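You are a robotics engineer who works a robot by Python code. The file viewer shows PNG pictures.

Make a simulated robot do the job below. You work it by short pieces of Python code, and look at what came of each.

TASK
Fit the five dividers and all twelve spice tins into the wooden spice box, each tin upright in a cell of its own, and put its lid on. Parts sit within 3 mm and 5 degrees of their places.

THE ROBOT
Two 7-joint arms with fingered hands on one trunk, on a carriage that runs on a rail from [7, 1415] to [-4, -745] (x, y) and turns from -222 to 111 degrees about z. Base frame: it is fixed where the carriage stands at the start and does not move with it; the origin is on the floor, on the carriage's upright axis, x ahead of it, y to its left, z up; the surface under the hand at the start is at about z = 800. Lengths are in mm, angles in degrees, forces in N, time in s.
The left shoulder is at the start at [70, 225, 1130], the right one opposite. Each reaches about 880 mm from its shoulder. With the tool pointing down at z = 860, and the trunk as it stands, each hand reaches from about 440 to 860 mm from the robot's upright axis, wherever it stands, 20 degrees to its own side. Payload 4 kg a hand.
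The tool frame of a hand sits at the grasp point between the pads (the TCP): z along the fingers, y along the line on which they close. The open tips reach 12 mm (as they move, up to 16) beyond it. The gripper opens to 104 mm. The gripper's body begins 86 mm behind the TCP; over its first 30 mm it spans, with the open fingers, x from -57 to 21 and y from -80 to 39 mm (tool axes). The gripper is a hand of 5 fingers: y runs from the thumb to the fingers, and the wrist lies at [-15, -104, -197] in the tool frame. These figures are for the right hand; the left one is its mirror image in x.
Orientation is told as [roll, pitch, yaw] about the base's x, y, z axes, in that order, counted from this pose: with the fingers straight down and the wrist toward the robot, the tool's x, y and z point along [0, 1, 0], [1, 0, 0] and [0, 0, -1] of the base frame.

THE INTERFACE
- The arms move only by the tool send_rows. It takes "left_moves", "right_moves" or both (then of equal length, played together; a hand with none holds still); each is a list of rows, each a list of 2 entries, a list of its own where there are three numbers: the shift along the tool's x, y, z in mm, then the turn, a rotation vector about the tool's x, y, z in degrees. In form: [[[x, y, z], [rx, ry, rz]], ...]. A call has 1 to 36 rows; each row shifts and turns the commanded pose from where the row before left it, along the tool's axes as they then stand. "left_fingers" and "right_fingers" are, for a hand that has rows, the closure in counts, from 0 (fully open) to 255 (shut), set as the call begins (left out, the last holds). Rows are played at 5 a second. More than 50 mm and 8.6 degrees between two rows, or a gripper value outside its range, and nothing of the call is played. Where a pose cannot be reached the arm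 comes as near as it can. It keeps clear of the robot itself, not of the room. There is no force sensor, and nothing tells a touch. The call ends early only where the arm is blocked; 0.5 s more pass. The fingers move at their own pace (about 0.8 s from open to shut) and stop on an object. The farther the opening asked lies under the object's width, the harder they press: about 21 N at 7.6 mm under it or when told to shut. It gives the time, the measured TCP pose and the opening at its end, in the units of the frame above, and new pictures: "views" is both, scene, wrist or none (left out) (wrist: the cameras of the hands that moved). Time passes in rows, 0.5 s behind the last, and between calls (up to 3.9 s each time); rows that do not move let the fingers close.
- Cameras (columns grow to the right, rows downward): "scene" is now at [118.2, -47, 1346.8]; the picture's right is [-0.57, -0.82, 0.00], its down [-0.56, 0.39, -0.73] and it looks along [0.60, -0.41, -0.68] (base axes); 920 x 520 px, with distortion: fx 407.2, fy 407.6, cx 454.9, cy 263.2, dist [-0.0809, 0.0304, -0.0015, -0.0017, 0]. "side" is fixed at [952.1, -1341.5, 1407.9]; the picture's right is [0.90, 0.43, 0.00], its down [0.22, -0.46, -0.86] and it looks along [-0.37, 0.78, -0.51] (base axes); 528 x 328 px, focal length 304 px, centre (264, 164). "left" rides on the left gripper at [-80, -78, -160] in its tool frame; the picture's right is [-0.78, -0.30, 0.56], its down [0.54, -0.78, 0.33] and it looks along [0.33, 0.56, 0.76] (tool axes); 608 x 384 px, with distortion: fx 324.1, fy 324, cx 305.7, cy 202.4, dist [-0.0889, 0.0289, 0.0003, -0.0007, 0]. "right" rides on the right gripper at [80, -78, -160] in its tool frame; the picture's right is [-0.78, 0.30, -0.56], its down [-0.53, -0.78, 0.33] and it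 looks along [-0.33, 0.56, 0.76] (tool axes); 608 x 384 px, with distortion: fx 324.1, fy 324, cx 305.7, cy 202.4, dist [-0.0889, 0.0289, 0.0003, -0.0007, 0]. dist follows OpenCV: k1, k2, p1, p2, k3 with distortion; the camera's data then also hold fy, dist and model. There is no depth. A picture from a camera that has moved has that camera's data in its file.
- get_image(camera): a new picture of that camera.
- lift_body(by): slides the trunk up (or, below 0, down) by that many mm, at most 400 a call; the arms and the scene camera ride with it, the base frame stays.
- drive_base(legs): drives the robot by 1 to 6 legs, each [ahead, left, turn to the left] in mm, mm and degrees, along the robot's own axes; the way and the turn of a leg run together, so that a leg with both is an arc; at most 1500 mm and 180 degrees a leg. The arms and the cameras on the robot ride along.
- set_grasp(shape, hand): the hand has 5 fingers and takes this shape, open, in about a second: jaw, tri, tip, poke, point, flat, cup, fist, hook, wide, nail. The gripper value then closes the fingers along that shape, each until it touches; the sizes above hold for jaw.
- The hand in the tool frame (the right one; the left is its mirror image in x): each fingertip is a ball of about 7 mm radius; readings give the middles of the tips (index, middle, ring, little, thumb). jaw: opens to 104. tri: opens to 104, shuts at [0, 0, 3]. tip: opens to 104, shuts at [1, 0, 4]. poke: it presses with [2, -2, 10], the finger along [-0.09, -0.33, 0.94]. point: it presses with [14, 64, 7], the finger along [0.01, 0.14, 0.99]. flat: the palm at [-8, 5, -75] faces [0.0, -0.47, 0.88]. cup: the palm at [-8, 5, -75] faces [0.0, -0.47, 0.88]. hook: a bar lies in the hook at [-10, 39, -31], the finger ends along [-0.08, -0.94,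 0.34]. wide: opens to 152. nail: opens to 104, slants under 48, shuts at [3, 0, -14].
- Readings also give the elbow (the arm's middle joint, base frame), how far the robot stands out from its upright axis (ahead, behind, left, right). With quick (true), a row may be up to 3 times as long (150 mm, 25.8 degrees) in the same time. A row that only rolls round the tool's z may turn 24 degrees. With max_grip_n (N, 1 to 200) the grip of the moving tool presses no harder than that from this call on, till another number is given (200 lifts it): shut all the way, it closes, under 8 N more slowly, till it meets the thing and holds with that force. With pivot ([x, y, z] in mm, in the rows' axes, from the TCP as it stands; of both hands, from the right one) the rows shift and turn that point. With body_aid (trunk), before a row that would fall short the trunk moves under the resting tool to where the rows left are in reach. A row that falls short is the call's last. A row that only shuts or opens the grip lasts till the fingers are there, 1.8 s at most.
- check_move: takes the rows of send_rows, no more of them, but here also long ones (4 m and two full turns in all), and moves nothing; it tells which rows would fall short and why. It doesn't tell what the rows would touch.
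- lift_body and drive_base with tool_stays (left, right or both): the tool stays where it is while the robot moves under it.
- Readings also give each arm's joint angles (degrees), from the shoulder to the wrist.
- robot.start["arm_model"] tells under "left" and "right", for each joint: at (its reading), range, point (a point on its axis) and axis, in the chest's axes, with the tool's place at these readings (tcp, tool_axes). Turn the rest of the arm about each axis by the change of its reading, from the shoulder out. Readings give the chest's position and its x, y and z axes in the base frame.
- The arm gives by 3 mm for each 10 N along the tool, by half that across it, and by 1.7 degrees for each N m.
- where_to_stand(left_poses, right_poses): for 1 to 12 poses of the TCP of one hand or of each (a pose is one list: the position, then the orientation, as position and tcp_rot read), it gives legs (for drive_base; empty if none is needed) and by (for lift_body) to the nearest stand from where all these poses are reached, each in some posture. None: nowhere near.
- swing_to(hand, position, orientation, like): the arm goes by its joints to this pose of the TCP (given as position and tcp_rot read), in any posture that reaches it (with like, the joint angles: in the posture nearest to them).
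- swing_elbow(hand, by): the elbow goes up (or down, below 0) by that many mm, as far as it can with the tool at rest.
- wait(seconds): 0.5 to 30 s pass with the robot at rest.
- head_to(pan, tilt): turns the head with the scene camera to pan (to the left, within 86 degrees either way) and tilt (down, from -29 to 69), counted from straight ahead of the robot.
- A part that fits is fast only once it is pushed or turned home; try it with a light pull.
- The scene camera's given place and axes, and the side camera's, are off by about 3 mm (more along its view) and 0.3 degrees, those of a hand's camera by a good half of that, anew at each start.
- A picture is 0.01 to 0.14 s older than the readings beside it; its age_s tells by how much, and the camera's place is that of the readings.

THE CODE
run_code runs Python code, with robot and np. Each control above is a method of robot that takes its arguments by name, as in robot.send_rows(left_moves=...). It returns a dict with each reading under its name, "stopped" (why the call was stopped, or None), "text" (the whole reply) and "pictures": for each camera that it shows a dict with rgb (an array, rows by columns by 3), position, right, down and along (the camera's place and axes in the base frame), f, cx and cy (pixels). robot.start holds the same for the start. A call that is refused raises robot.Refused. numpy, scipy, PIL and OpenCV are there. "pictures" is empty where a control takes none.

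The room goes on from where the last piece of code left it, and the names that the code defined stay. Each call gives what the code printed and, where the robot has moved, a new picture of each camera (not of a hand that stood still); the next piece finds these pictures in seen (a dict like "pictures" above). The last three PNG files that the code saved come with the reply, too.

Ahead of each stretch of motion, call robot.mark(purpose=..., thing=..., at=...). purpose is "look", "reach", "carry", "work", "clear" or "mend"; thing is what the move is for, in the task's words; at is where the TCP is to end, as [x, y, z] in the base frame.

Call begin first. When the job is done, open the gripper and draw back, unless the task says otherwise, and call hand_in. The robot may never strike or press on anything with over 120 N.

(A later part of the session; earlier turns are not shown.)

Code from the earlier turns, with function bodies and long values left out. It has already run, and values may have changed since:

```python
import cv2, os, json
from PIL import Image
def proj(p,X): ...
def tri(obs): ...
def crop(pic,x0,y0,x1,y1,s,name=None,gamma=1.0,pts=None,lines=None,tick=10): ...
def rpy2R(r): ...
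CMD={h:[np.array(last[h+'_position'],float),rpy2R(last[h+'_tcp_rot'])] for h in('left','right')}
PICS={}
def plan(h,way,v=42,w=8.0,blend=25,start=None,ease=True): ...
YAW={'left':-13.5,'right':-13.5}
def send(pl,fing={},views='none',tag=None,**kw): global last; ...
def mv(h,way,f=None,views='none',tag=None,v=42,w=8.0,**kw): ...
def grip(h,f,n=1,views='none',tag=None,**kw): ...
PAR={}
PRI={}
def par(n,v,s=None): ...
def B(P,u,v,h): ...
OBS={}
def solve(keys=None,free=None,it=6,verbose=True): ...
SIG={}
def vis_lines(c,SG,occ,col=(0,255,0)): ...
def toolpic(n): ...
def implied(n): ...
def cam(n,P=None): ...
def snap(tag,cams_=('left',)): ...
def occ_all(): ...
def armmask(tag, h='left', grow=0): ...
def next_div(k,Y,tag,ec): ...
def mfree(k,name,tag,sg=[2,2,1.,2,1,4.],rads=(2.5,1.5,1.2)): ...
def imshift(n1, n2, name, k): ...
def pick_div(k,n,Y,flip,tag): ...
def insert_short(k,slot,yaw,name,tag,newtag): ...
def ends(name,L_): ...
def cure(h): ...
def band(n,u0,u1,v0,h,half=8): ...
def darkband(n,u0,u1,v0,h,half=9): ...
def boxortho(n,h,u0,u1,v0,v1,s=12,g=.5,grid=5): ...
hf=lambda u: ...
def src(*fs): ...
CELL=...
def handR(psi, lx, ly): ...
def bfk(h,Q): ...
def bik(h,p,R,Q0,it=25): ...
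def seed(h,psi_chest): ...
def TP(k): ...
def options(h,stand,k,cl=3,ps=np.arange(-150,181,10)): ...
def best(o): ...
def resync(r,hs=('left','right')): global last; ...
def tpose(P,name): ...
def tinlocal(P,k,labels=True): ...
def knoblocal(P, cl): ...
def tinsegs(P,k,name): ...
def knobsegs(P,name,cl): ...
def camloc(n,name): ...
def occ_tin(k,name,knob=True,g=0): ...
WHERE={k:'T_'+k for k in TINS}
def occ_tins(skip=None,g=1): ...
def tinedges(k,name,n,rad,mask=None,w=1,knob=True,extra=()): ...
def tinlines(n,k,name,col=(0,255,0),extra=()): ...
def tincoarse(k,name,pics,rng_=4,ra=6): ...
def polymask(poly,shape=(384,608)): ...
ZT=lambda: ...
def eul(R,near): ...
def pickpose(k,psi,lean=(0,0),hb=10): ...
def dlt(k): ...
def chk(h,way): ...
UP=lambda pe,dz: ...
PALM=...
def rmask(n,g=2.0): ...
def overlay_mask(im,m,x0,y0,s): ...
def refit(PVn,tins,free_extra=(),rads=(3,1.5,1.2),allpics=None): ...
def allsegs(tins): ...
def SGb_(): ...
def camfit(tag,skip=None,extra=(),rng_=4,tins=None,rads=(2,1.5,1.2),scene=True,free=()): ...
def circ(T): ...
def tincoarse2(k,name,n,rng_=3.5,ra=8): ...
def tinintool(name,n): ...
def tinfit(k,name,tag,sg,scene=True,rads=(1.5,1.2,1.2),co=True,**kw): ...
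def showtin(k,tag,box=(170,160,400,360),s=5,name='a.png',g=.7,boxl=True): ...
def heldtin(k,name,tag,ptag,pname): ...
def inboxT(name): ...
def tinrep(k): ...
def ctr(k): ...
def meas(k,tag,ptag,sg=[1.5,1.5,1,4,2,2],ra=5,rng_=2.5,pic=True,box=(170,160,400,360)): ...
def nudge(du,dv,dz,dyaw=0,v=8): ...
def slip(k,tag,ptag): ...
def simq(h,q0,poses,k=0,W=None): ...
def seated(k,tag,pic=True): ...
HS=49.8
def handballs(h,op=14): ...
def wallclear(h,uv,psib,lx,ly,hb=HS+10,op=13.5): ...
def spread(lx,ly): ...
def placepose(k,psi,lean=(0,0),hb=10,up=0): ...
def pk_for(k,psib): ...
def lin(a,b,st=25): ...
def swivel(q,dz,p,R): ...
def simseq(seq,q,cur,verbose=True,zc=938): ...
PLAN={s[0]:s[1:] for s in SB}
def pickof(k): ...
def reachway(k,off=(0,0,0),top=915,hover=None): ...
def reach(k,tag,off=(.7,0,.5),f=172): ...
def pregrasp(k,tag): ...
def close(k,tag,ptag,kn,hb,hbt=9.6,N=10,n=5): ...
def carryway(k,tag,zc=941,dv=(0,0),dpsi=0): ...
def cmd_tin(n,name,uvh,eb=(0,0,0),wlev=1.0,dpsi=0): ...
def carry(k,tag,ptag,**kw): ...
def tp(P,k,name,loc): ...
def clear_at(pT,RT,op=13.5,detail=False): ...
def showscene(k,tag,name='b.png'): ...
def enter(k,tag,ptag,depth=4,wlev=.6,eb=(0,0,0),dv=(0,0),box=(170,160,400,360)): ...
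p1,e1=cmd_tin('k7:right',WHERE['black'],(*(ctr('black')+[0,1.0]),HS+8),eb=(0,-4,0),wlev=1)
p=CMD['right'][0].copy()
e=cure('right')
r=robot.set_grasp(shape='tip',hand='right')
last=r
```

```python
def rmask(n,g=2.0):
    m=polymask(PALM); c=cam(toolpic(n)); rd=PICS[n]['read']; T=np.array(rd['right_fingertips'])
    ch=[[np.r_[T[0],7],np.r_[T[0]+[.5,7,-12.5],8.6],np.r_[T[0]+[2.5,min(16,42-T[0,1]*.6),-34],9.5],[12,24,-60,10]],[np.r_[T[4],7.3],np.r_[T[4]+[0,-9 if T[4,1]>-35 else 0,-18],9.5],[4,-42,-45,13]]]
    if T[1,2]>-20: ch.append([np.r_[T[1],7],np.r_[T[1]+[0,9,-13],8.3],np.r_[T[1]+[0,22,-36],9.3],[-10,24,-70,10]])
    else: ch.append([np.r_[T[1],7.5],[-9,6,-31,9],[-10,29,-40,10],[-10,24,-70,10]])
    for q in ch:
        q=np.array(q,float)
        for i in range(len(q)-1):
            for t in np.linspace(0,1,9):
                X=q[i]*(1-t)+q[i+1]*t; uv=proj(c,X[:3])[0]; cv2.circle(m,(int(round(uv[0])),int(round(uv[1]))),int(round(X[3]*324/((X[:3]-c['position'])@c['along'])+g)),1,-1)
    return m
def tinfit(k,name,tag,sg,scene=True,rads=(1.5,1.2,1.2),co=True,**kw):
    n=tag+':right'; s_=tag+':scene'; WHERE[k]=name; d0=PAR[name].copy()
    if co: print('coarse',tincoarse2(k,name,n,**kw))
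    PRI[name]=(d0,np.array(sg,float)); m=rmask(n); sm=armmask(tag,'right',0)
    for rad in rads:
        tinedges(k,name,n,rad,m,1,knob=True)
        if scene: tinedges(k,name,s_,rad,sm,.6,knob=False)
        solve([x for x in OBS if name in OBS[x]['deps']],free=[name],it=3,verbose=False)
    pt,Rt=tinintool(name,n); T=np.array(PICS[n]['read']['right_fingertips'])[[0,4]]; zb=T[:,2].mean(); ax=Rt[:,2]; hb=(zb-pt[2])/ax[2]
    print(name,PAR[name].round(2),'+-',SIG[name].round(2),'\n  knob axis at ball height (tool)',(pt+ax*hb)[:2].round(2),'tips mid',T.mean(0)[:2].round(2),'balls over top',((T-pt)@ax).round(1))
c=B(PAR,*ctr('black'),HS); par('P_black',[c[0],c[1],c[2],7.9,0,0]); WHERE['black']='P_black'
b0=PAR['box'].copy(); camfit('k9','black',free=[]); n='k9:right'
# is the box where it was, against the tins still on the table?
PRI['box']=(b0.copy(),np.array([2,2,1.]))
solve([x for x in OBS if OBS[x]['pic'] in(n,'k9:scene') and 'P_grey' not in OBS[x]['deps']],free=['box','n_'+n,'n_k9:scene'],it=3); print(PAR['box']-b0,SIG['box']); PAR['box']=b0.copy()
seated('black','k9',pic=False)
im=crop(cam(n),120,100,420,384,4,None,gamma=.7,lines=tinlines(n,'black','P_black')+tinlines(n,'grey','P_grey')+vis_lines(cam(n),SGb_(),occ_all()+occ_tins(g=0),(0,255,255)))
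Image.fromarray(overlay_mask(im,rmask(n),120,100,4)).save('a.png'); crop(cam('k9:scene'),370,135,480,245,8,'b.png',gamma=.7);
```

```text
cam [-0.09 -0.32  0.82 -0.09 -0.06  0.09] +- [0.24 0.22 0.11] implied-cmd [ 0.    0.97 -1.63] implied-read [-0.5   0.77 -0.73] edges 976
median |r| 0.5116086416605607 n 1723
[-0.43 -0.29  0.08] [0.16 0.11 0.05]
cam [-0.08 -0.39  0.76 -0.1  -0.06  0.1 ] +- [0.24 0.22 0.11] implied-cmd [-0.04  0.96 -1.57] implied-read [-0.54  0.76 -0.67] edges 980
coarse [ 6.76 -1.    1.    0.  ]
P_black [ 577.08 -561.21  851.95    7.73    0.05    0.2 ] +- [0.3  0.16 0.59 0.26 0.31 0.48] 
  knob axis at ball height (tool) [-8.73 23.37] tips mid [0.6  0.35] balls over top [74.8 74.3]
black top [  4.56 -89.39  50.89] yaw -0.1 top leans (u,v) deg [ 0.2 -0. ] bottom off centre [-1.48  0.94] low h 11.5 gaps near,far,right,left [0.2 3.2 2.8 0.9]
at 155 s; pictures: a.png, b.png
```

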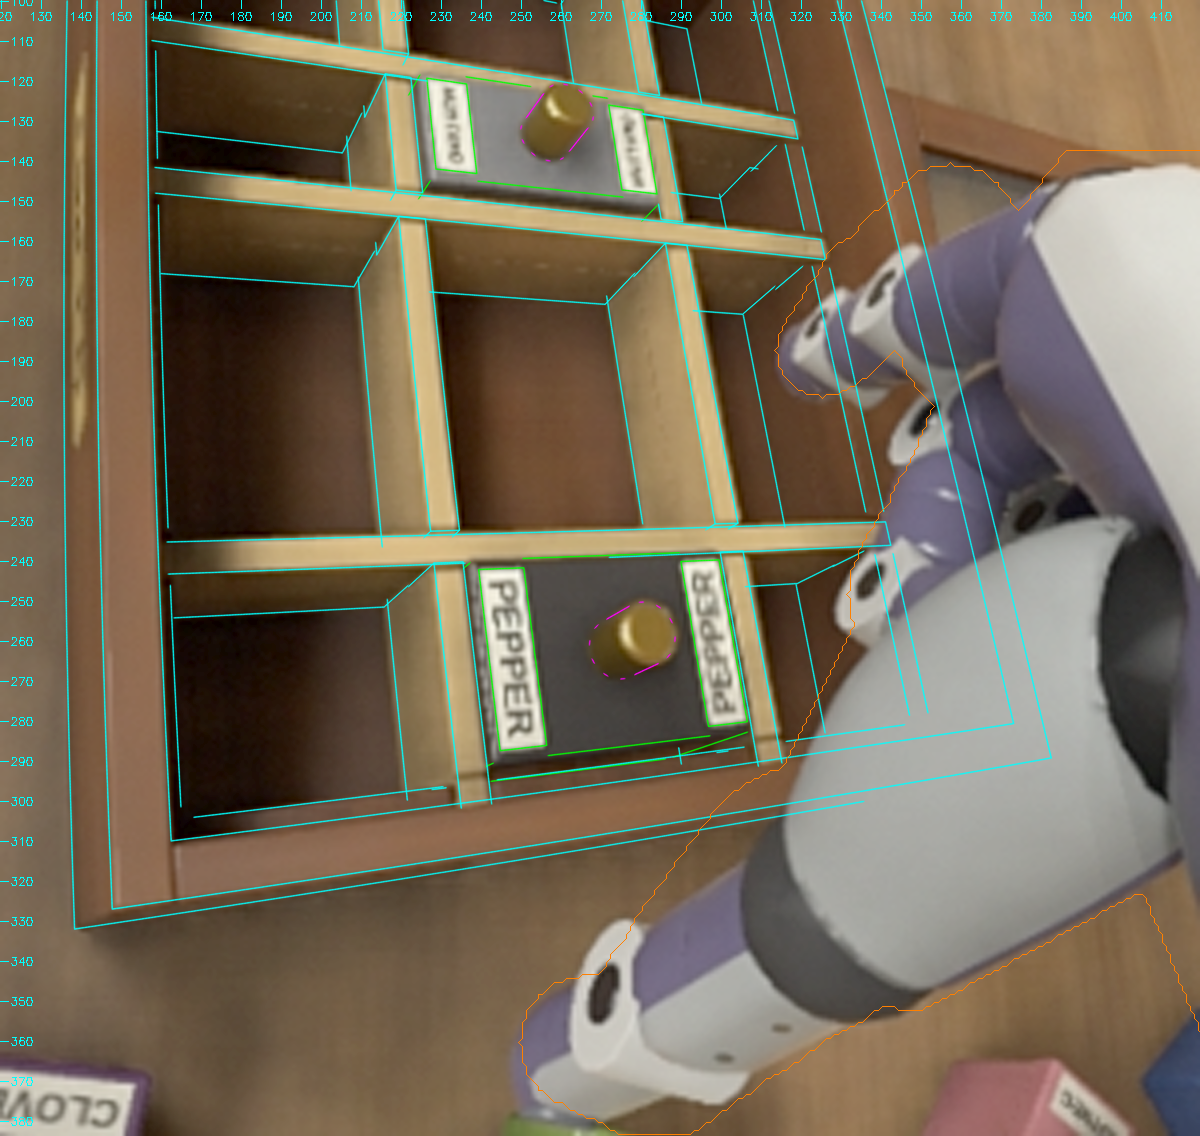

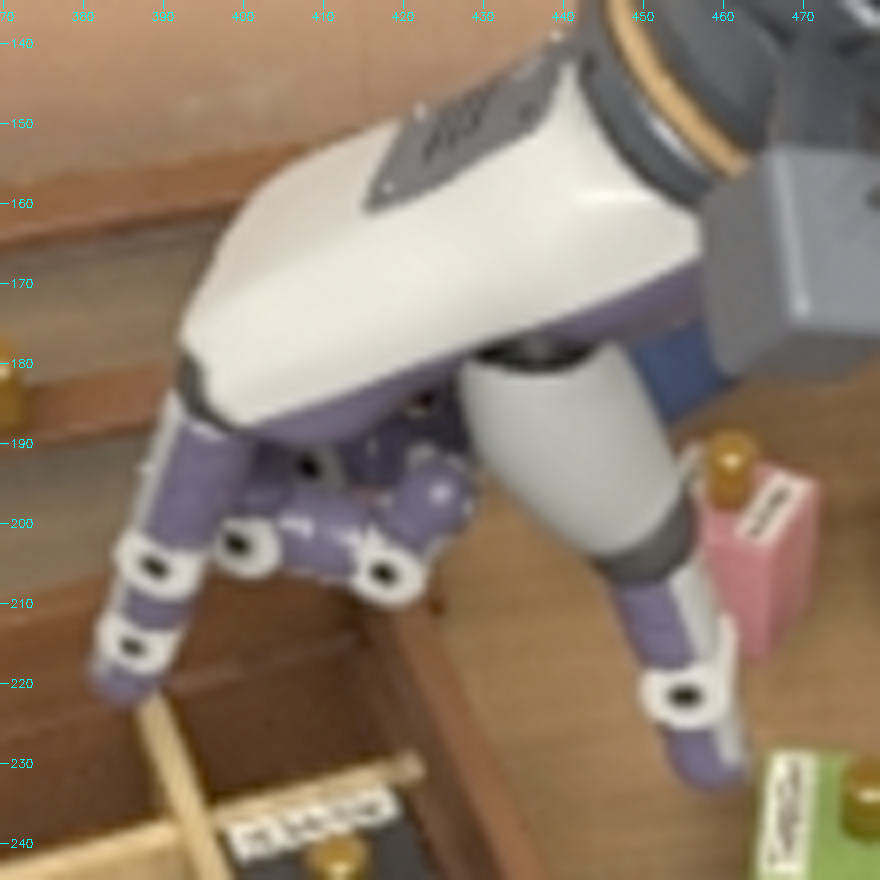

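```python
pi,Ri=implied('k9:right')
for nm,a_,b_ in[('mid PIP',(349.5,205),(399.5,202.5)),('mid DIP',(337.5,244.5),(417.5,206)),('idx PIP',(340,172.5),(389,205.5)),('idx DIP',(324,180),(386,215.5))]:
    X=tri([(cam('k9:right'),a_),(cam('k9:scene'),b_)]); print(nm,Ri.T@(X[0]-pi),X[1])
G=np.array([.6,-.3,3.7])
def handballs(h,op=14):
    ch=[[(1,op,4,7),(3,op+7,-9.5,8),(7,op+15,-34,9.3),(12,22,-70,11)],[(-9,-4.7,-43,7),(-9,8,-31,8.5),(-10,31,-41,9.5),(-11,22,-75,11)],[(0,-op,3.3,7),(0,-op-9.3,-13.6,8.5),(4,-38,-42,13)],[(-25,-7,-55,8),(-26,5,-44,8.5),(-27,27,-53,9.5)],[(-37,-8,-62,8),(-39,2,-52,8),(-43,20,-60,9)]]
    out=[]
    for c in ch:
        c=np.array(c,float)
        for i in range(len(c)-1): out+=[c[i]*(1-t)+c[i+1]*t for t in np.linspace(0,1,7)]
    for (x,y,z,r_,hw) in[(3,op+7,-9.5,7.5,7.5),(0,-op-9.3,-13.6,8,7.5)]:
        out+=[(x+s*(hw-1),y+(r_-1)*np.cos(a),z+(r_-1)*np.sin(a),1) for s in(1,-1) for a in np.radians(np.arange(0,360,30))]
    return np.array(out,float)
HS=50.3
def wallclear(h,uv,psib,lx,ly,hb=HS+9.5,op=15.5):
    Bl=handballs(h,op); R=handR(psib,lx,ly); X=(Bl[:,:3]-G)@R.T+[uv[0],uv[1],hb]
    du=86.9-np.abs(X[:,0]); dv=118-np.abs(X[:,1]); d=np.minimum(du,dv); dz=np.maximum(0,X[:,2]-73.5)
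    return (np.where(d>0,np.hypot(d,dz),np.where(dz>0,dz,d))-Bl[:,3]).min()
PS=np.arange(-100,181,10)
print('              ',' '.join('%4d'%p for p in PS))
for k in('blue','red','teal','brown','cream','green'):
    for l in[(0,0),(8,0),(-8,0),(0,20),(0,-20),(6,15),(6,-15)]:
        print('%-6s%-8s'%(k,'%d,%d'%l),' '.join('%4.0f'%wallclear('right',CELL[k],p,*l) for p in PS))
```

```text
mid PIP [ -3.65  33.91 -28.22] [array([ 1. , -0.4]), array([0.2, 0.4])]
mid DIP [ -2.86   5.58 -27.86] [array([ 0., -0.]), array([0., 0.])]
idx PIP [ 12.35  44.94 -33.63] [array([ 0.8, -0.3]), array([0.1, 0.3])]
idx DIP [ 9.32 53.53 -9.93] [array([ 0.3, -0.1]), array([0.1, 0.1])]
               -100  -90  -80  -70  -60  -50  -40  -30  -20  -10    0   10   20   30   40   50   60   70   80   90  100  110  120  130  140  150  160  170  180
blue  0,0        13   14   10    6    2   -2   -4   -6   -7   -7   -6   -6   -5   -4   -1    2    6   10   15   16   12    7    2   -1   -2   -4   -5   -6   -6
blue  8,0        14   13    8    4    0   -3   -5   -8   -8   -8   -8   -8   -7   -5   -2    1    5    9   15   16   12    8    5    2    0   -1   -2   -2   -3
blue  -8,0       11   15   10    6    3   -0   -1   -2   -3   -3   -3   -2   -1   -1    1    4    7   11   15   16   11    6    1   -3   -6   -9  -10  -10  -10
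blue  0,20        5    6    3   -1   -3   -5   -7   -8   -8   -7   -7   -5   -3   -1    2    5    9   13   15   17   15   12    7    3    1   -2   -4   -5   -7
blue  0,-20      16   17   14   10    5    2   -1   -3   -5   -5   -6   -6   -6   -6   -4   -1    2    5    7    8    5    1   -1   -4   -7   -8   -9   -8   -7
blue  6,15        9    7    3   -0   -4   -5   -8   -9  -10  -10   -9   -7   -5   -3   -0    4    8   12   15   18   15   12    8    4    2    0   -2   -3   -4
blue  6,-15      16   17   12    8    4   -0   -3   -5   -7   -7   -7   -7   -7   -6   -4   -1    2    6    9    9    8    4    0   -1   -3   -4   -5   -4   -4
red   0,0        20   21   17   13    8    5    2   -0   -1   -1   -1   -1   -1    0    2    6    9   14   18   20   15   11    7    4    2   -0   -1   -1   -1
red   8,0        19   20   18   14   10    7    5    4    3    3    2    3    3    4    6    8   11   15   19   19   14    9    5    2   -1   -3   -4   -4   -4
red   -8,0       21   22   17   12    7    3   -1   -3   -4   -5   -5   -5   -4   -3   -0    3    6   11   16   20   16   12    9    6    3    2    2    2    2
red   0,20       21   23   21   17   13    9    5    3    1   -1   -2   -2   -3   -2   -0    1    4    6   10   11    7    4    2   -1   -2   -3   -3   -3   -1
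red   0,-20       9   10   11    7    3   -0   -1   -2   -3   -3   -2   -0    1    3    6   10   14   19   22   23   19   15   11    8    5    3    1    0   -1
red   6,15       21   23   21   17   13   10    7    5    4    2    1    0    0    0    2    4    7   10   14   12    8    4    1   -1   -3   -4   -5   -5   -4
red   6,-15      11   12   14    9    6    3    1   -0   -0   -0    1    2    4    5    8   11   14   18   22   23   18   14    9    6    3    0   -1   -3   -3
teal  0,0         2    2    2    2    2   -2   -4   -6   -7   -7   -6   -6   -5   -4   -1    2    3    2    2    2    3    4    2   -1   -2   -4   -5   -6   -6
teal  8,0         5    5    6    4    0   -3   -5   -8   -8   -8   -8   -8   -7   -5   -2    1    0   -1   -2   -2   -1    1    4    2    0   -1   -2   -2   -3
teal  -8,0       -3   -3   -3   -2    0   -0   -1   -2   -3   -3   -3   -2   -1   -1    1    4    5    5    5    5    6    6    1   -3   -6   -9  -10  -10  -10
teal  0,20        2    1    0   -1   -3   -5   -7   -8   -8   -7   -7   -5   -3   -1    2    1   -0   -0    0    1    3    6    7    3    1   -2   -4   -5   -7
teal  0,-20      -0    1    2    4    5    2   -1   -3   -5   -5   -6   -6   -6   -6   -4   -1    2    4    3    2    2    1   -1   -4   -7   -8   -9   -8   -7
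teal  6,15        5    4    3   -0   -4   -5   -8   -9  -10  -10   -9   -7   -5   -3   -0   -1   -2   -2   -2   -1    1    3    6    4    2    0   -2   -3   -4
teal  6,-15       3    4    5    6    4   -0   -3   -5   -7   -7   -7   -7   -7   -6   -4   -1    2    2    0   -0   -0    1    0   -1   -3   -4   -5   -4   -4
brown 0,0         2    2    2    2    3    5    2   -0   -1   -1   -1   -1   -1    0    2    5    3    2    2    2    3    4    5    4    2   -0   -1   -1   -1
brown 8,0         5    5    6    6    7    7    5    4    3    3    2    3    3    4    5    2    0   -1   -2   -2   -1    1    4    2   -1   -3   -4   -4   -4
brown -8,0       -3   -3   -3   -2    0    2   -1   -3   -4   -5   -5   -5   -4   -3   -0    3    5    5    5    5    6    6    8    6    3    2    2    2    2
brown 0,20        2    1    0   -0    0    1    4    3    1   -1   -2   -2   -3   -2   -0    1   -0   -0    0    1    3    4    2   -1   -2   -3   -3   -3   -1
brown 0,-20      -0    1    2    4    3   -0   -1   -2   -3   -3   -2   -0    1    3    6    8    6    4    3    2    2    3    3    5    5    3    1    0   -1
brown 6,15        5    4    3    2    3    5    7    5    4    2    1    0    0    0    1   -1   -2   -2   -2   -1    1    3    1   -1   -3   -4   -5   -5   -4
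brown 6,-15       3    4    5    6    6    3    1   -0   -0   -0    1    2    4    5    8    6    4    2    0   -0   -0    1    2    4    3    0   -1   -3   -3
cream 0,0        -4   -3   -3   -2   -1   -2   -4   -6   -7   -7   -6   -6   -5   -4   -1   -1   -1   -3   -3   -4   -3   -2   -1   -1   -2   -4   -5   -6   -6
cream 8,0        -7   -7   -6   -4   -2   -3   -5   -8   -8   -8   -8   -8   -7   -5   -2    1    1    1    0   -0    0    1    2    2    0   -1   -2   -2   -3
cream -8,0       -1   -0   -0    0    2   -0   -1   -2   -3   -3   -3   -2   -1   -1   -0   -3   -6   -7   -7   -7   -7   -7   -5   -3   -6   -9  -10  -10  -10
cream 0,20       -5   -4   -2   -1   -3   -5   -7   -8   -8   -7   -7   -5   -3   -1    2    3    1   -1   -3   -4   -5   -5   -5   -3   -1   -2   -4   -5   -7
cream 0,-20      -2   -3   -3   -3   -3   -1   -1   -3   -5   -5   -6   -6   -6   -6   -4   -4   -5   -6   -5   -4   -3   -1   -1   -4   -7   -8   -9   -8   -7
cream 6,15       -7   -6   -4   -2   -4   -5   -8   -9  -10  -10   -9   -7   -5   -3   -0    4    3    1   -0   -1   -1   -1   -1    0    1    0   -2   -3   -4
cream 6,-15      -5   -6   -6   -5   -3   -1   -3   -5   -7   -7   -7   -7   -7   -6   -4   -1   -1   -2   -2   -1   -0    1    0   -1   -3   -4   -5   -4   -4
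green 0,0        -4   -3   -3   -2   -1    2    2   -0   -1   -1   -1   -1   -1    0    2   -1   -1   -3   -3   -4   -3   -2   -1   -0    2   -0   -1   -1   -1
green 8,0        -7   -7   -6   -4   -2    1    4    4    3    3    2    3    3    4    5    3    1    1    0   -0    0    1    2    2   -1   -3   -4   -4   -4
green -8,0       -1   -0   -0    0    2    3   -1   -3   -4   -5   -5   -5   -4   -3   -0   -3   -6   -7   -7   -7   -7   -7   -5   -3    1    2    2    2    2
green 0,20       -5   -4   -2   -0    2    5    5    3    1   -1   -2   -2   -3   -2   -0    1    1   -1   -3   -4   -5   -5   -5   -3   -2   -3   -3   -3   -1
green 0,-20      -2   -3   -3   -3   -3   -1   -1   -2   -3   -3   -2   -0    1    0   -1   -4   -5   -6   -5   -4   -3   -1    1    3    5    3    1    0   -1
green 6,15       -7   -6   -4   -2   -0    3    7    5    4    2    1    0    0    0    2    4    3    1   -0   -1   -1   -1   -1   -1   -3   -4   -5   -5   -4
green 6,-15      -5   -6   -6   -5   -3   -1    1   -0   -0   -0    1    2    4    3    0   -0   -1   -2   -2   -1   -0    1    3    5    3    0   -1   -3   -3
at 155 s; pictures: none, as the robot has not moved
```

```python
def handballs(h,op=14):
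    ch=[[(1,op,4,7),(2,op+7,-9.5,8),(5,op+15,-34,9.3),(12,22,-70,11)],[(-9,-4.7,-43,7),(-10,5.6,-28,8.5),(-11,33.5,-28.5,9.5),(-11,22,-75,11)],[(0,-op,3.3,7),(0,-op-9.3,-13.6,8.5),(4,-38,-42,13)],[(-25,-7,-55,8),(-26,3,-41,8.5),(-27,29,-40,9.5)],[(-37,-8,-62,8),(-39,2,-50,8),(-43,22,-50,9)]]
    out=[]
    for c in ch:
        c=np.array(c,float)
        for i in range(len(c)-1): out+=[c[i]*(1-t)+c[i+1]*t for t in np.linspace(0,1,7)]
    for (x,y,z,r_,hw) in[(2,op+7,-9.5,7.5,7.5),(0,-op-9.3,-13.6,8,7.5)]:
        out+=[(x+s*(hw-1),y+(r_-1)*np.cos(a),z+(r_-1)*np.sin(a),1) for s in(1,-1) for a in np.radians(np.arange(0,360,30))]
    return np.array(out,float)
def rmask(n,g=2.0):
    m=polymask(PALM); c=cam(toolpic(n)); rd=PICS[n]['read']; T=np.array(rd['right_fingertips'])
    ch=[[np.r_[T[0],7],np.r_[T[0]+[1,7 if T[0,1]<35 else -4,-12.5],8.8],np.r_[T[0]+[3.5,min(16,38-T[0,1]*.9),-35],9.8],[12,24,-60,10]],[np.r_[T[4],7.3],np.r_[T[4]+[0,-9 if T[4,1]>-35 else 0,-18],9.8],[4,-42,-45,13]]]
    if T[1,2]>-20: ch.append([np.r_[T[1],7],np.r_[T[1]+[0,9,-13],8.3],np.r_[T[1]+[0,22,-36],9.3],[-10,24,-70,10]])
    else: ch.append([np.r_[T[1],7.5],[-9,5.6,-28,9.8],[-10,33.5,-28.5,10],[-10,24,-70,10]])
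    for q in ch:
        q=np.array(q,float)
        for i in range(len(q)-1):
            for t in np.linspace(0,1,9):
                X=q[i]*(1-t)+q[i+1]*t; uv=proj(c,X[:3])[0]; cv2.circle(m,(int(round(uv[0])),int(round(uv[1]))),int(round(X[3]*324/((X[:3]-c['position'])@c['along'])+g)),1,-1)
    return m
def pregrasp(k,tag):
    n=tag+':right'; camfit(tag,None); m=rmask(n)
    for rad in(1.5,1.2):
        tinedges(k,WHERE[k],n,rad,m,1,knob=True)
        solve([x for x in OBS if OBS[x]['pic']==n or WHERE[k] in OBS[x]['deps']],free=['n_'+n,WHERE[k],'S_'+k],it=3,verbose=False)
    pt,Rt=tinintool(WHERE[k],n); T=np.array(PICS[n]['read']['right_fingertips'])[[0,4]]; ax=Rt[:,2]; hb=(G[2]-pt[2])/ax[2]
    print(k,PAR[WHERE[k]].round(2),PAR['S_'+k].round(2),'knob in tool',(pt+ax*hb)[:2].round(2),'balls over top %.1f'%hb,((T-pt)@ax).round(1))
    showtin(k,tag,(170,160,400,360),4); return pt+ax*hb,hb
def pickpose(k,psi,lean=(0,0),hb=9.6):
    R=handR(psi,*lean); return np.r_[PAR['T_'+k][:2],ZT()+hb]-R@G,eul(R,psi)
PLAN['orange']=(148,(0,0))
kn,hb=reach('orange','o1',off=(0,-1,.3),f=178)
```

```text
rows 9 margin 17 elbow z 1170
right pos [ 441.1 -751.3  854. ] rot [0.1, -0.2, 81.7] err [ 0.5  -1.01  0.12] [ 0.21  0.07 -0.02] open 32.0 
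   q [67.9, 106.6, -99.5, 124.1, 114.6, -35.9, -62.0] tips [[-0.2, 22.3, 3.9], [-8.4, -4.0, -47.2], [0.1, -24.5, 3.2]]
t 157.5 chest [-2.2, -538.5, 1181.9] stopped None
cam [ 0.71 -0.57  0.58 -0.08 -0.09 -0.01] +- [0.18 0.15 0.18] implied-cmd [0.46 0.56 0.28] implied-read [-0.04  1.56  0.16] edges 577
orange [ 439.89 -749.54  -66.26] [58.38 70.36] knob in tool [ 1.27 -0.03] balls over top 10.2 [10.  10.6]
at 158 s; pictures: scene, right, side, a.png
```

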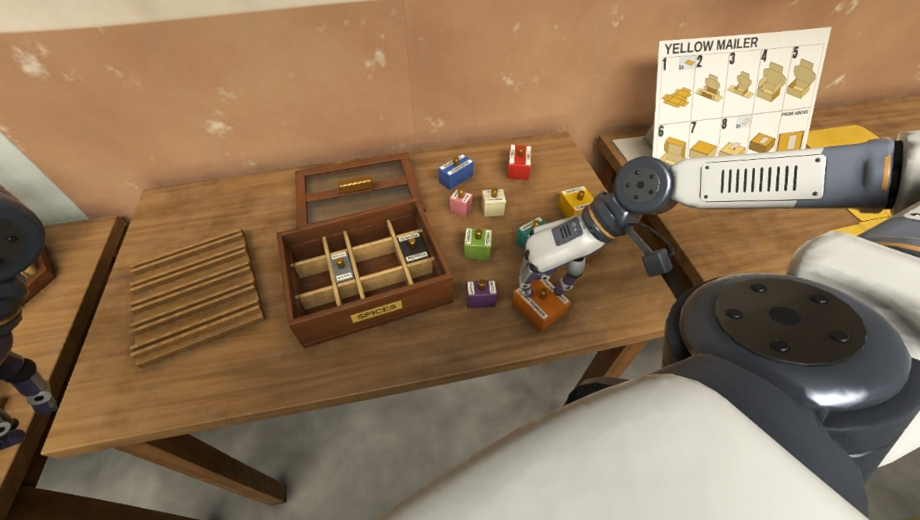

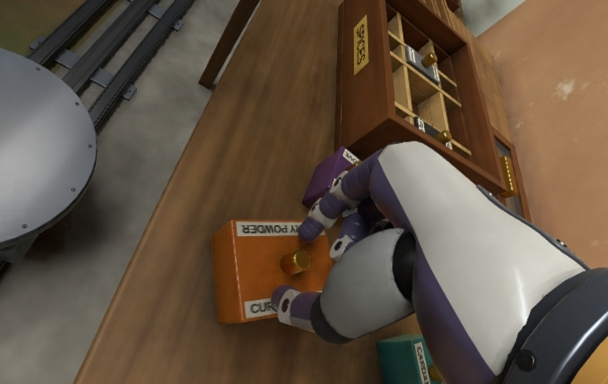

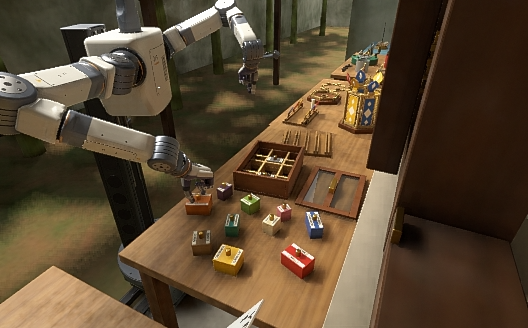

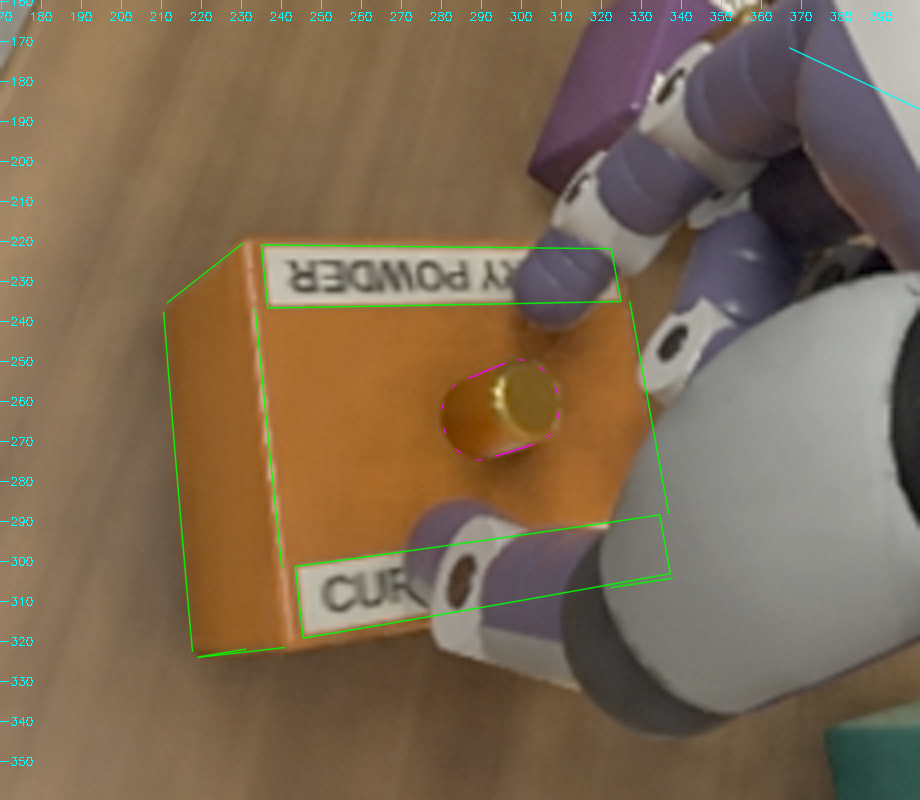

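```python
def close(k,tag,ptag,kn,hb,hbt=9.6,N=6,n=2,tol=1.0):
    pi,Ri=implied(ptag+':right'); d=Ri@np.r_[kn[:2]-G[:2],0]; d[2]-=hb-hbt
    if abs(kn[0]-G[0])>tol or abs(kn[1]-G[1])>2 or abs(hb-hbt)>1.3:
        print('shift',d.round(1)); send({'right':([(CMD['right'][0]+d,CMD['right'][1])],YAW['right'])},{'right':205})
    grip('right',255,n=n,max_grip_n=N); snap(tag,['scene','right'])
    camfit(tag,k); t=PAR['T_'+k]; par('G_'+k,[t[0],t[1],ZT(),t[2],0,0])
    tinfit(k,'G_'+k,tag,[3,3,.3,5,1.5,1.5],ra=10); print('moved',(PAR['G_'+k][[0,1,3]]-t).round(1)); showtin(k,tag,(170,160,400,360),4)
close('orange','o2','o1',kn,hb)
```

```text
right pos [ 441.2 -751.2  854.3] rot [0.0, -0.2, 81.7] err [ 0.6  -0.91  0.42] [ 0.2  -0.03 -0.02] open 8.7 
   q [67.9, 106.6, -99.4, 124.1, 114.5, -35.9, -61.8] tips [[1.2, 10.9, 4.5], [-9.2, -2.6, -53.6], [0.5, -11.8, 2.5]]
t 159.4 chest [-2.1, -538.6, 1181.9] stopped None
cam [ 0.85  0.03  1.29 -0.04 -0.15 -0.01] +- [0.21 0.23 0.24] implied-cmd [ 1.    0.6  -0.25] implied-read [ 0.41  1.51 -0.67] edges 483
coarse [4.65 1.   0.   7.  ]
G_orange [ 440.79 -749.93  840.27  -60.03   -0.83   -1.16] +- [0.11 0.1  0.23 0.24 0.26 0.41] 
  knob axis at ball height (tool) [ 0.78 -0.11] tips mid [ 0.85 -0.45] balls over top [ 9.1 10.6]
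moved [ 0.9 -0.4  6.2]
at 159 s; pictures: scene, right, side, a.png
```

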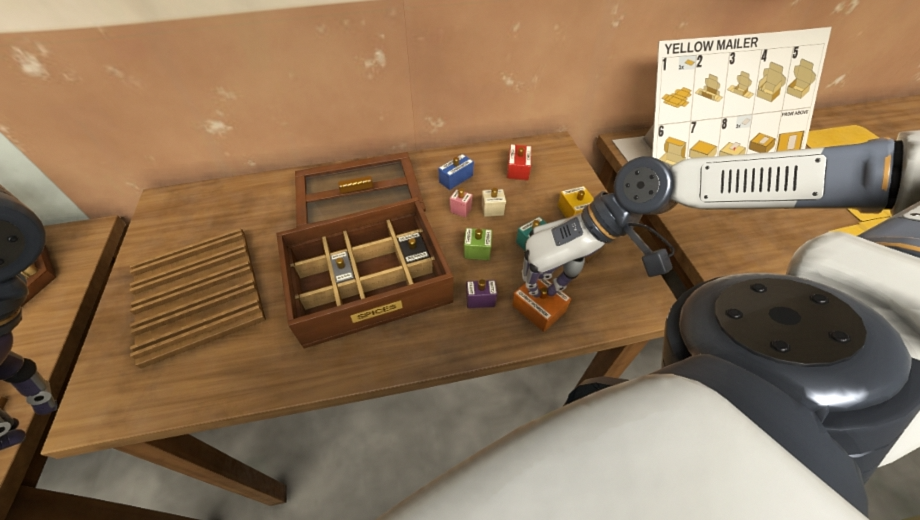

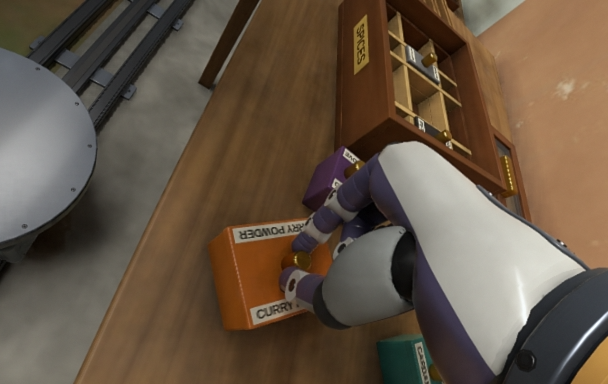

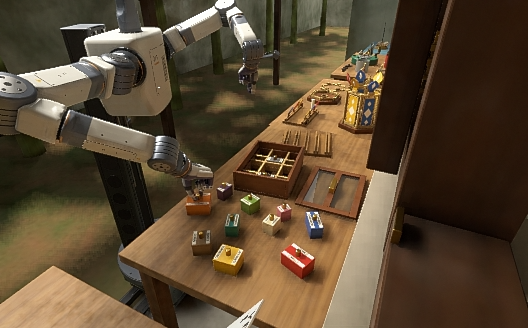

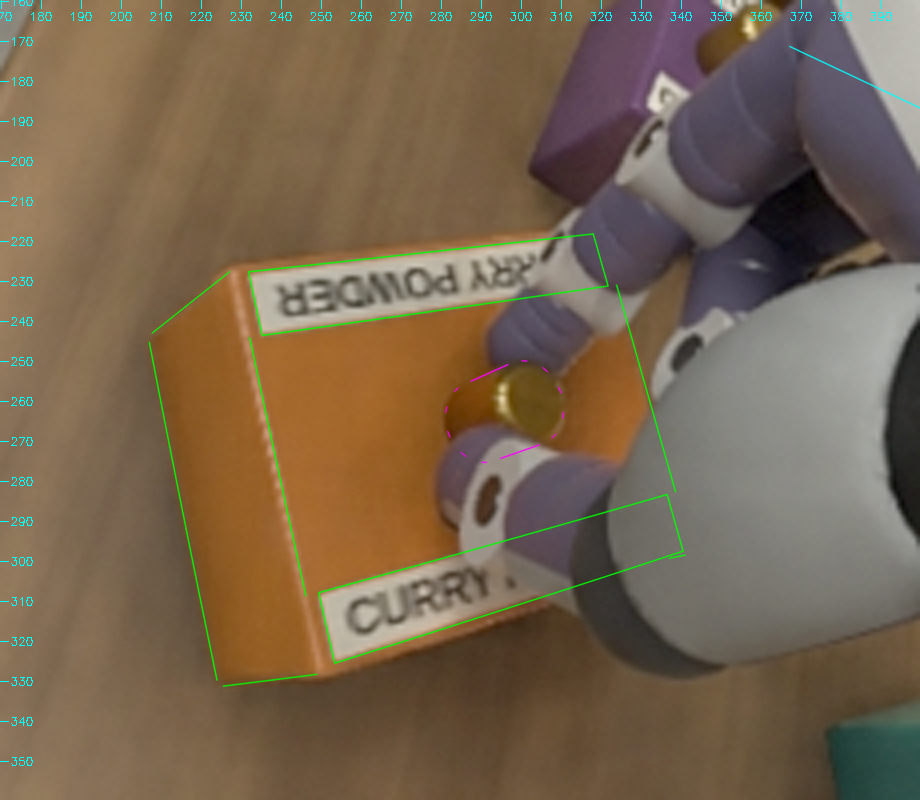

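```python
HOV=58+PAR['tg'][0]
def carry(k,tag,ptag,**kw):
    way=carryway(k,ptag,**kw); pl=plan('right',way); o=simq('right',last['right_joint angles'],pl[0]); print('rows',len(pl[0]),'margin %.0f'%min(x[2] for x in o),'elbow z %.0f'%min(x[3][2] for x in o),way[-1][1])
    assert min(x[2] for x in o)>3
    robot.mark(purpose='carry',thing=k+' spice tin',at=(way[-1][0]-[0,0,HOV-HS]).round(1).tolist())
    send({'right':pl}); snap(tag,['scene','right']); meas(k,tag,ptag,sg=[2,2,1.2,8,4,4],ra=14,rng_=3.5); showscene(k,tag); print(slip(k,tag,ptag))
carry('orange','o3','o2')
```

```text
rows 14 margin 17 elbow z 1135 [  0.     0.   149.63]
right pos [ 568.8 -496.6  911.6] rot [-0.2, 0.3, 149.7] err [-1.1   0.11 -0.11] [ 0.02 -0.36  0.07] open 7.4 
   q [77.7, 43.0, -83.1, 76.3, 118.4, -87.7, -93.3] tips [[1.2, 10.9, 4.5], [-8.8, -2.0, -59.2], [0.5, -11.8, 2.5]]
t 162.7 chest [-1.9, -537.6, 1186.7] stopped None
cam [-0.03 -0.19  1.76 -0.1   0.03  0.12] +- [0.2  0.25 0.1 ] implied-cmd [-1.43  1.37 -1.16] implied-read [-0.34  1.26 -1.04] edges 819
rigid [  4.94 -23.78  96.13  -0.11  -1.57   0.76]
coarse [ 5.47 -0.5  -1.    0.  ]
H_orange_o3 [ 568.3  -496.9   897.12    7.25   -0.06   -1.13] +- [0.1  0.15 0.3  0.27 0.29 0.37] 
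  knob axis at ball height (tool) [ 1.55 -0.48] tips mid [ 0.85 -0.45] balls over top [ 9.1 10.8]
orange top [  4.67 -24.49  96.05] yaw -0.6 top leans (u,v) deg [-1.1  0.1] bottom off centre [-0.45  0.6 ] low h 56.2 gaps near,far,right,left [0.8 1.7 2.2 1. ]
('slip px,px,deg', array([-0.55,  0.09,  1.32]), 0.151)
at 163 s; pictures: scene, right, side, a.png, b.png
```

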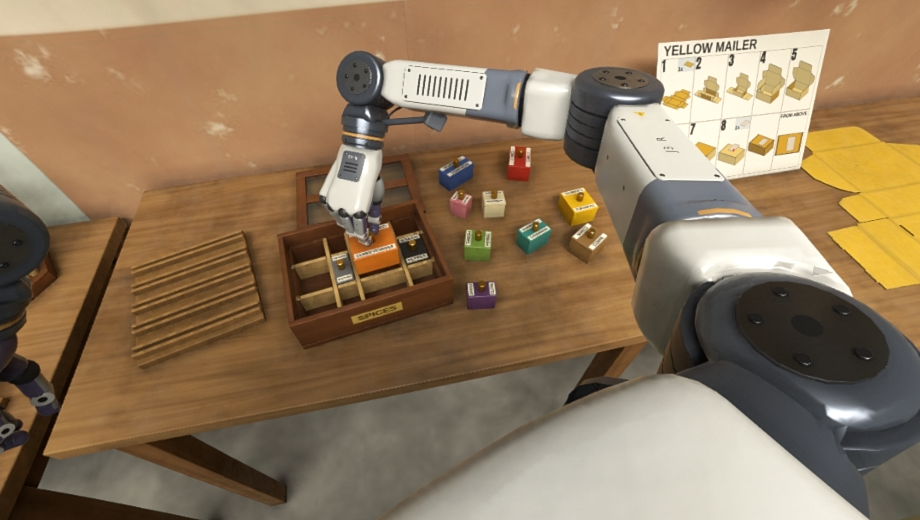

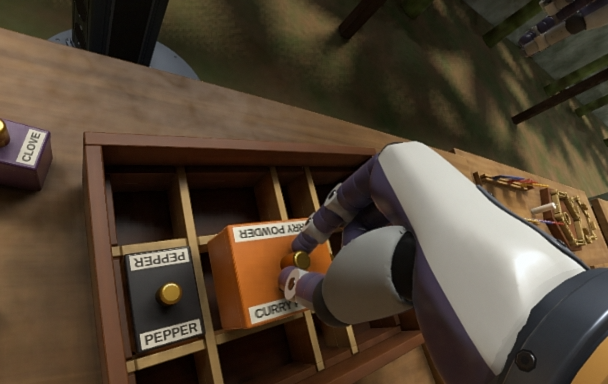

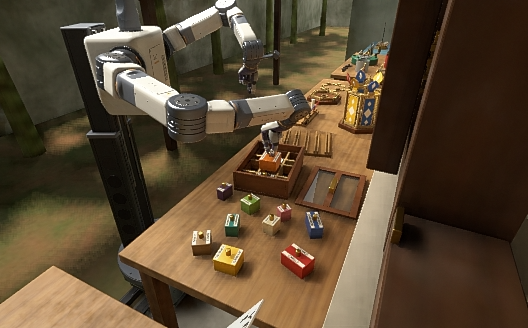

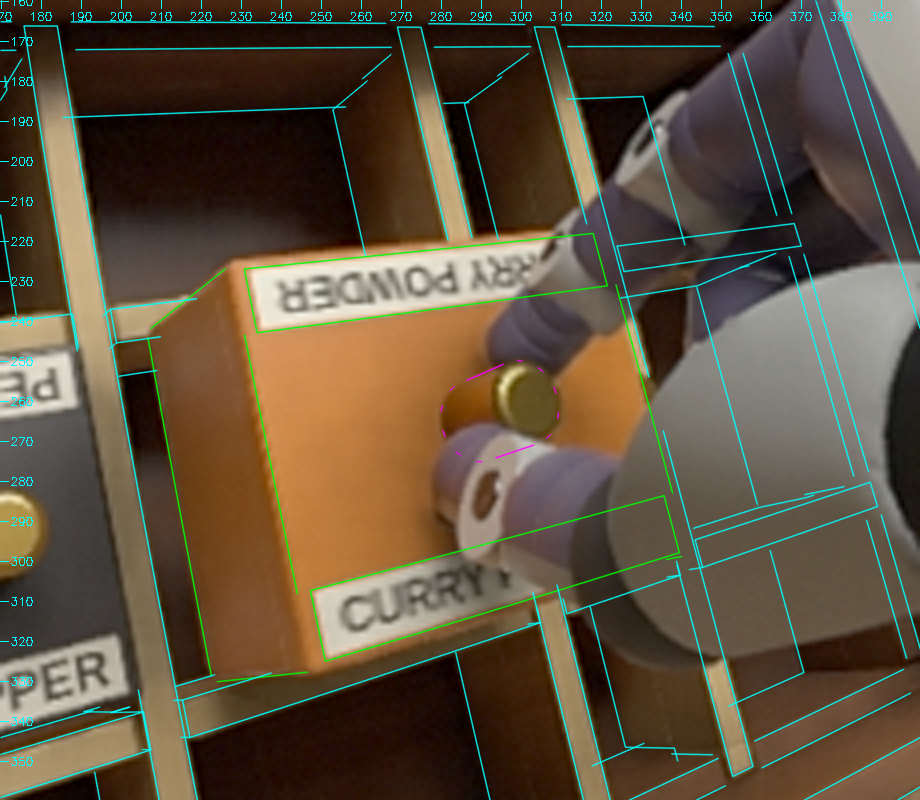

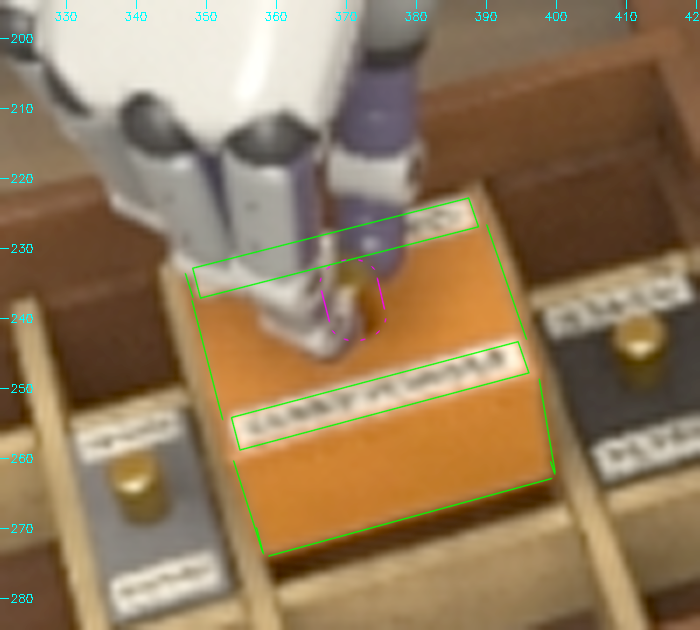

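```python
def enter(k,tag,ptag,depth=4,wlev=.5,eb=(0,0,0),dv=(0,0),box=(170,160,400,360)):
    d=PAR[WHERE[k]]; top,yaw,lean,bot=inboxT(WHERE[k]); c=ctr(k)+dv+np.radians(lean)*(1-wlev)*39.2
    p1,e1=cmd_tin(ptag+':right',WHERE[k],(*c,45.6-depth+39.2),eb=eb,wlev=wlev); p=CMD['right'][0].copy(); print('step',(p1-p).round(1),(e1-cure('right')).round(1))
    lo=bot[2]-45.6; z1=p[2]-max(0,lo-7)
    mv('right',[(np.r_[p1[:2],z1],e1,8 if lo<14 else 14),(p1,e1,8)],w=6); snap(tag,['scene','right'])
    meas(k,tag,ptag,sg=[1,1,1,3,2,2],ra=4,box=box); showscene(k,tag); s=slip(k,tag,ptag); print(s); return s[1]
s=enter('orange','o4','o3')
```

```text
step [  1.   -0.5 -15.3] [ 0.3 -0.5  0.6]
right pos [ 570.9 -498.2  897.9] rot [0.0, -0.4, 150.2] err [-0.03 -0.99  1.44] [ 0.24 -0.22 -0.05] open 7.6 
   q [76.0, 42.1, -83.7, 73.8, 118.2, -87.2, -95.9] tips [[1.2, 10.9, 4.5], [-8.8, -2.0, -59.2], [1.8, -12.3, 2.8]]
t 164.0 chest [-3.8, -538.9, 1192.4] stopped None
cam [ 0.35 -0.46  1.62 -0.13  0.04  0.09] +- [0.18 0.23 0.09] implied-cmd [-0.5   0.81  0.1 ] implied-read [-0.47  1.8  -1.35] edges 812
rigid [  6.34 -25.77  82.05  -0.14  -0.51  -0.15]
coarse [ 5.85 -0.5  -0.5   0.  ]
H_orange_o4 [ 569.99 -498.22  882.6     7.78    0.43    0.45] +- [0.1  0.15 0.33 0.25 0.24 0.42] 
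  knob axis at ball height (tool) [ 1.8  -0.67] tips mid [ 1.5 -0.7] balls over top [ 9.4 11.2]
orange top [  6.17 -26.03  81.54] yaw -0.1 top leans (u,v) deg [ 0.5 -0.4] bottom off centre [-0.04 -0.59] low h 41.8 gaps near,far,right,left [1.5 1.6 1.2 2.4]
('slip px,px,deg', array([-1.27, -0.13, -0.03]), 0.054)
at 164 s; pictures: scene, right, side, a.png, b.png
```

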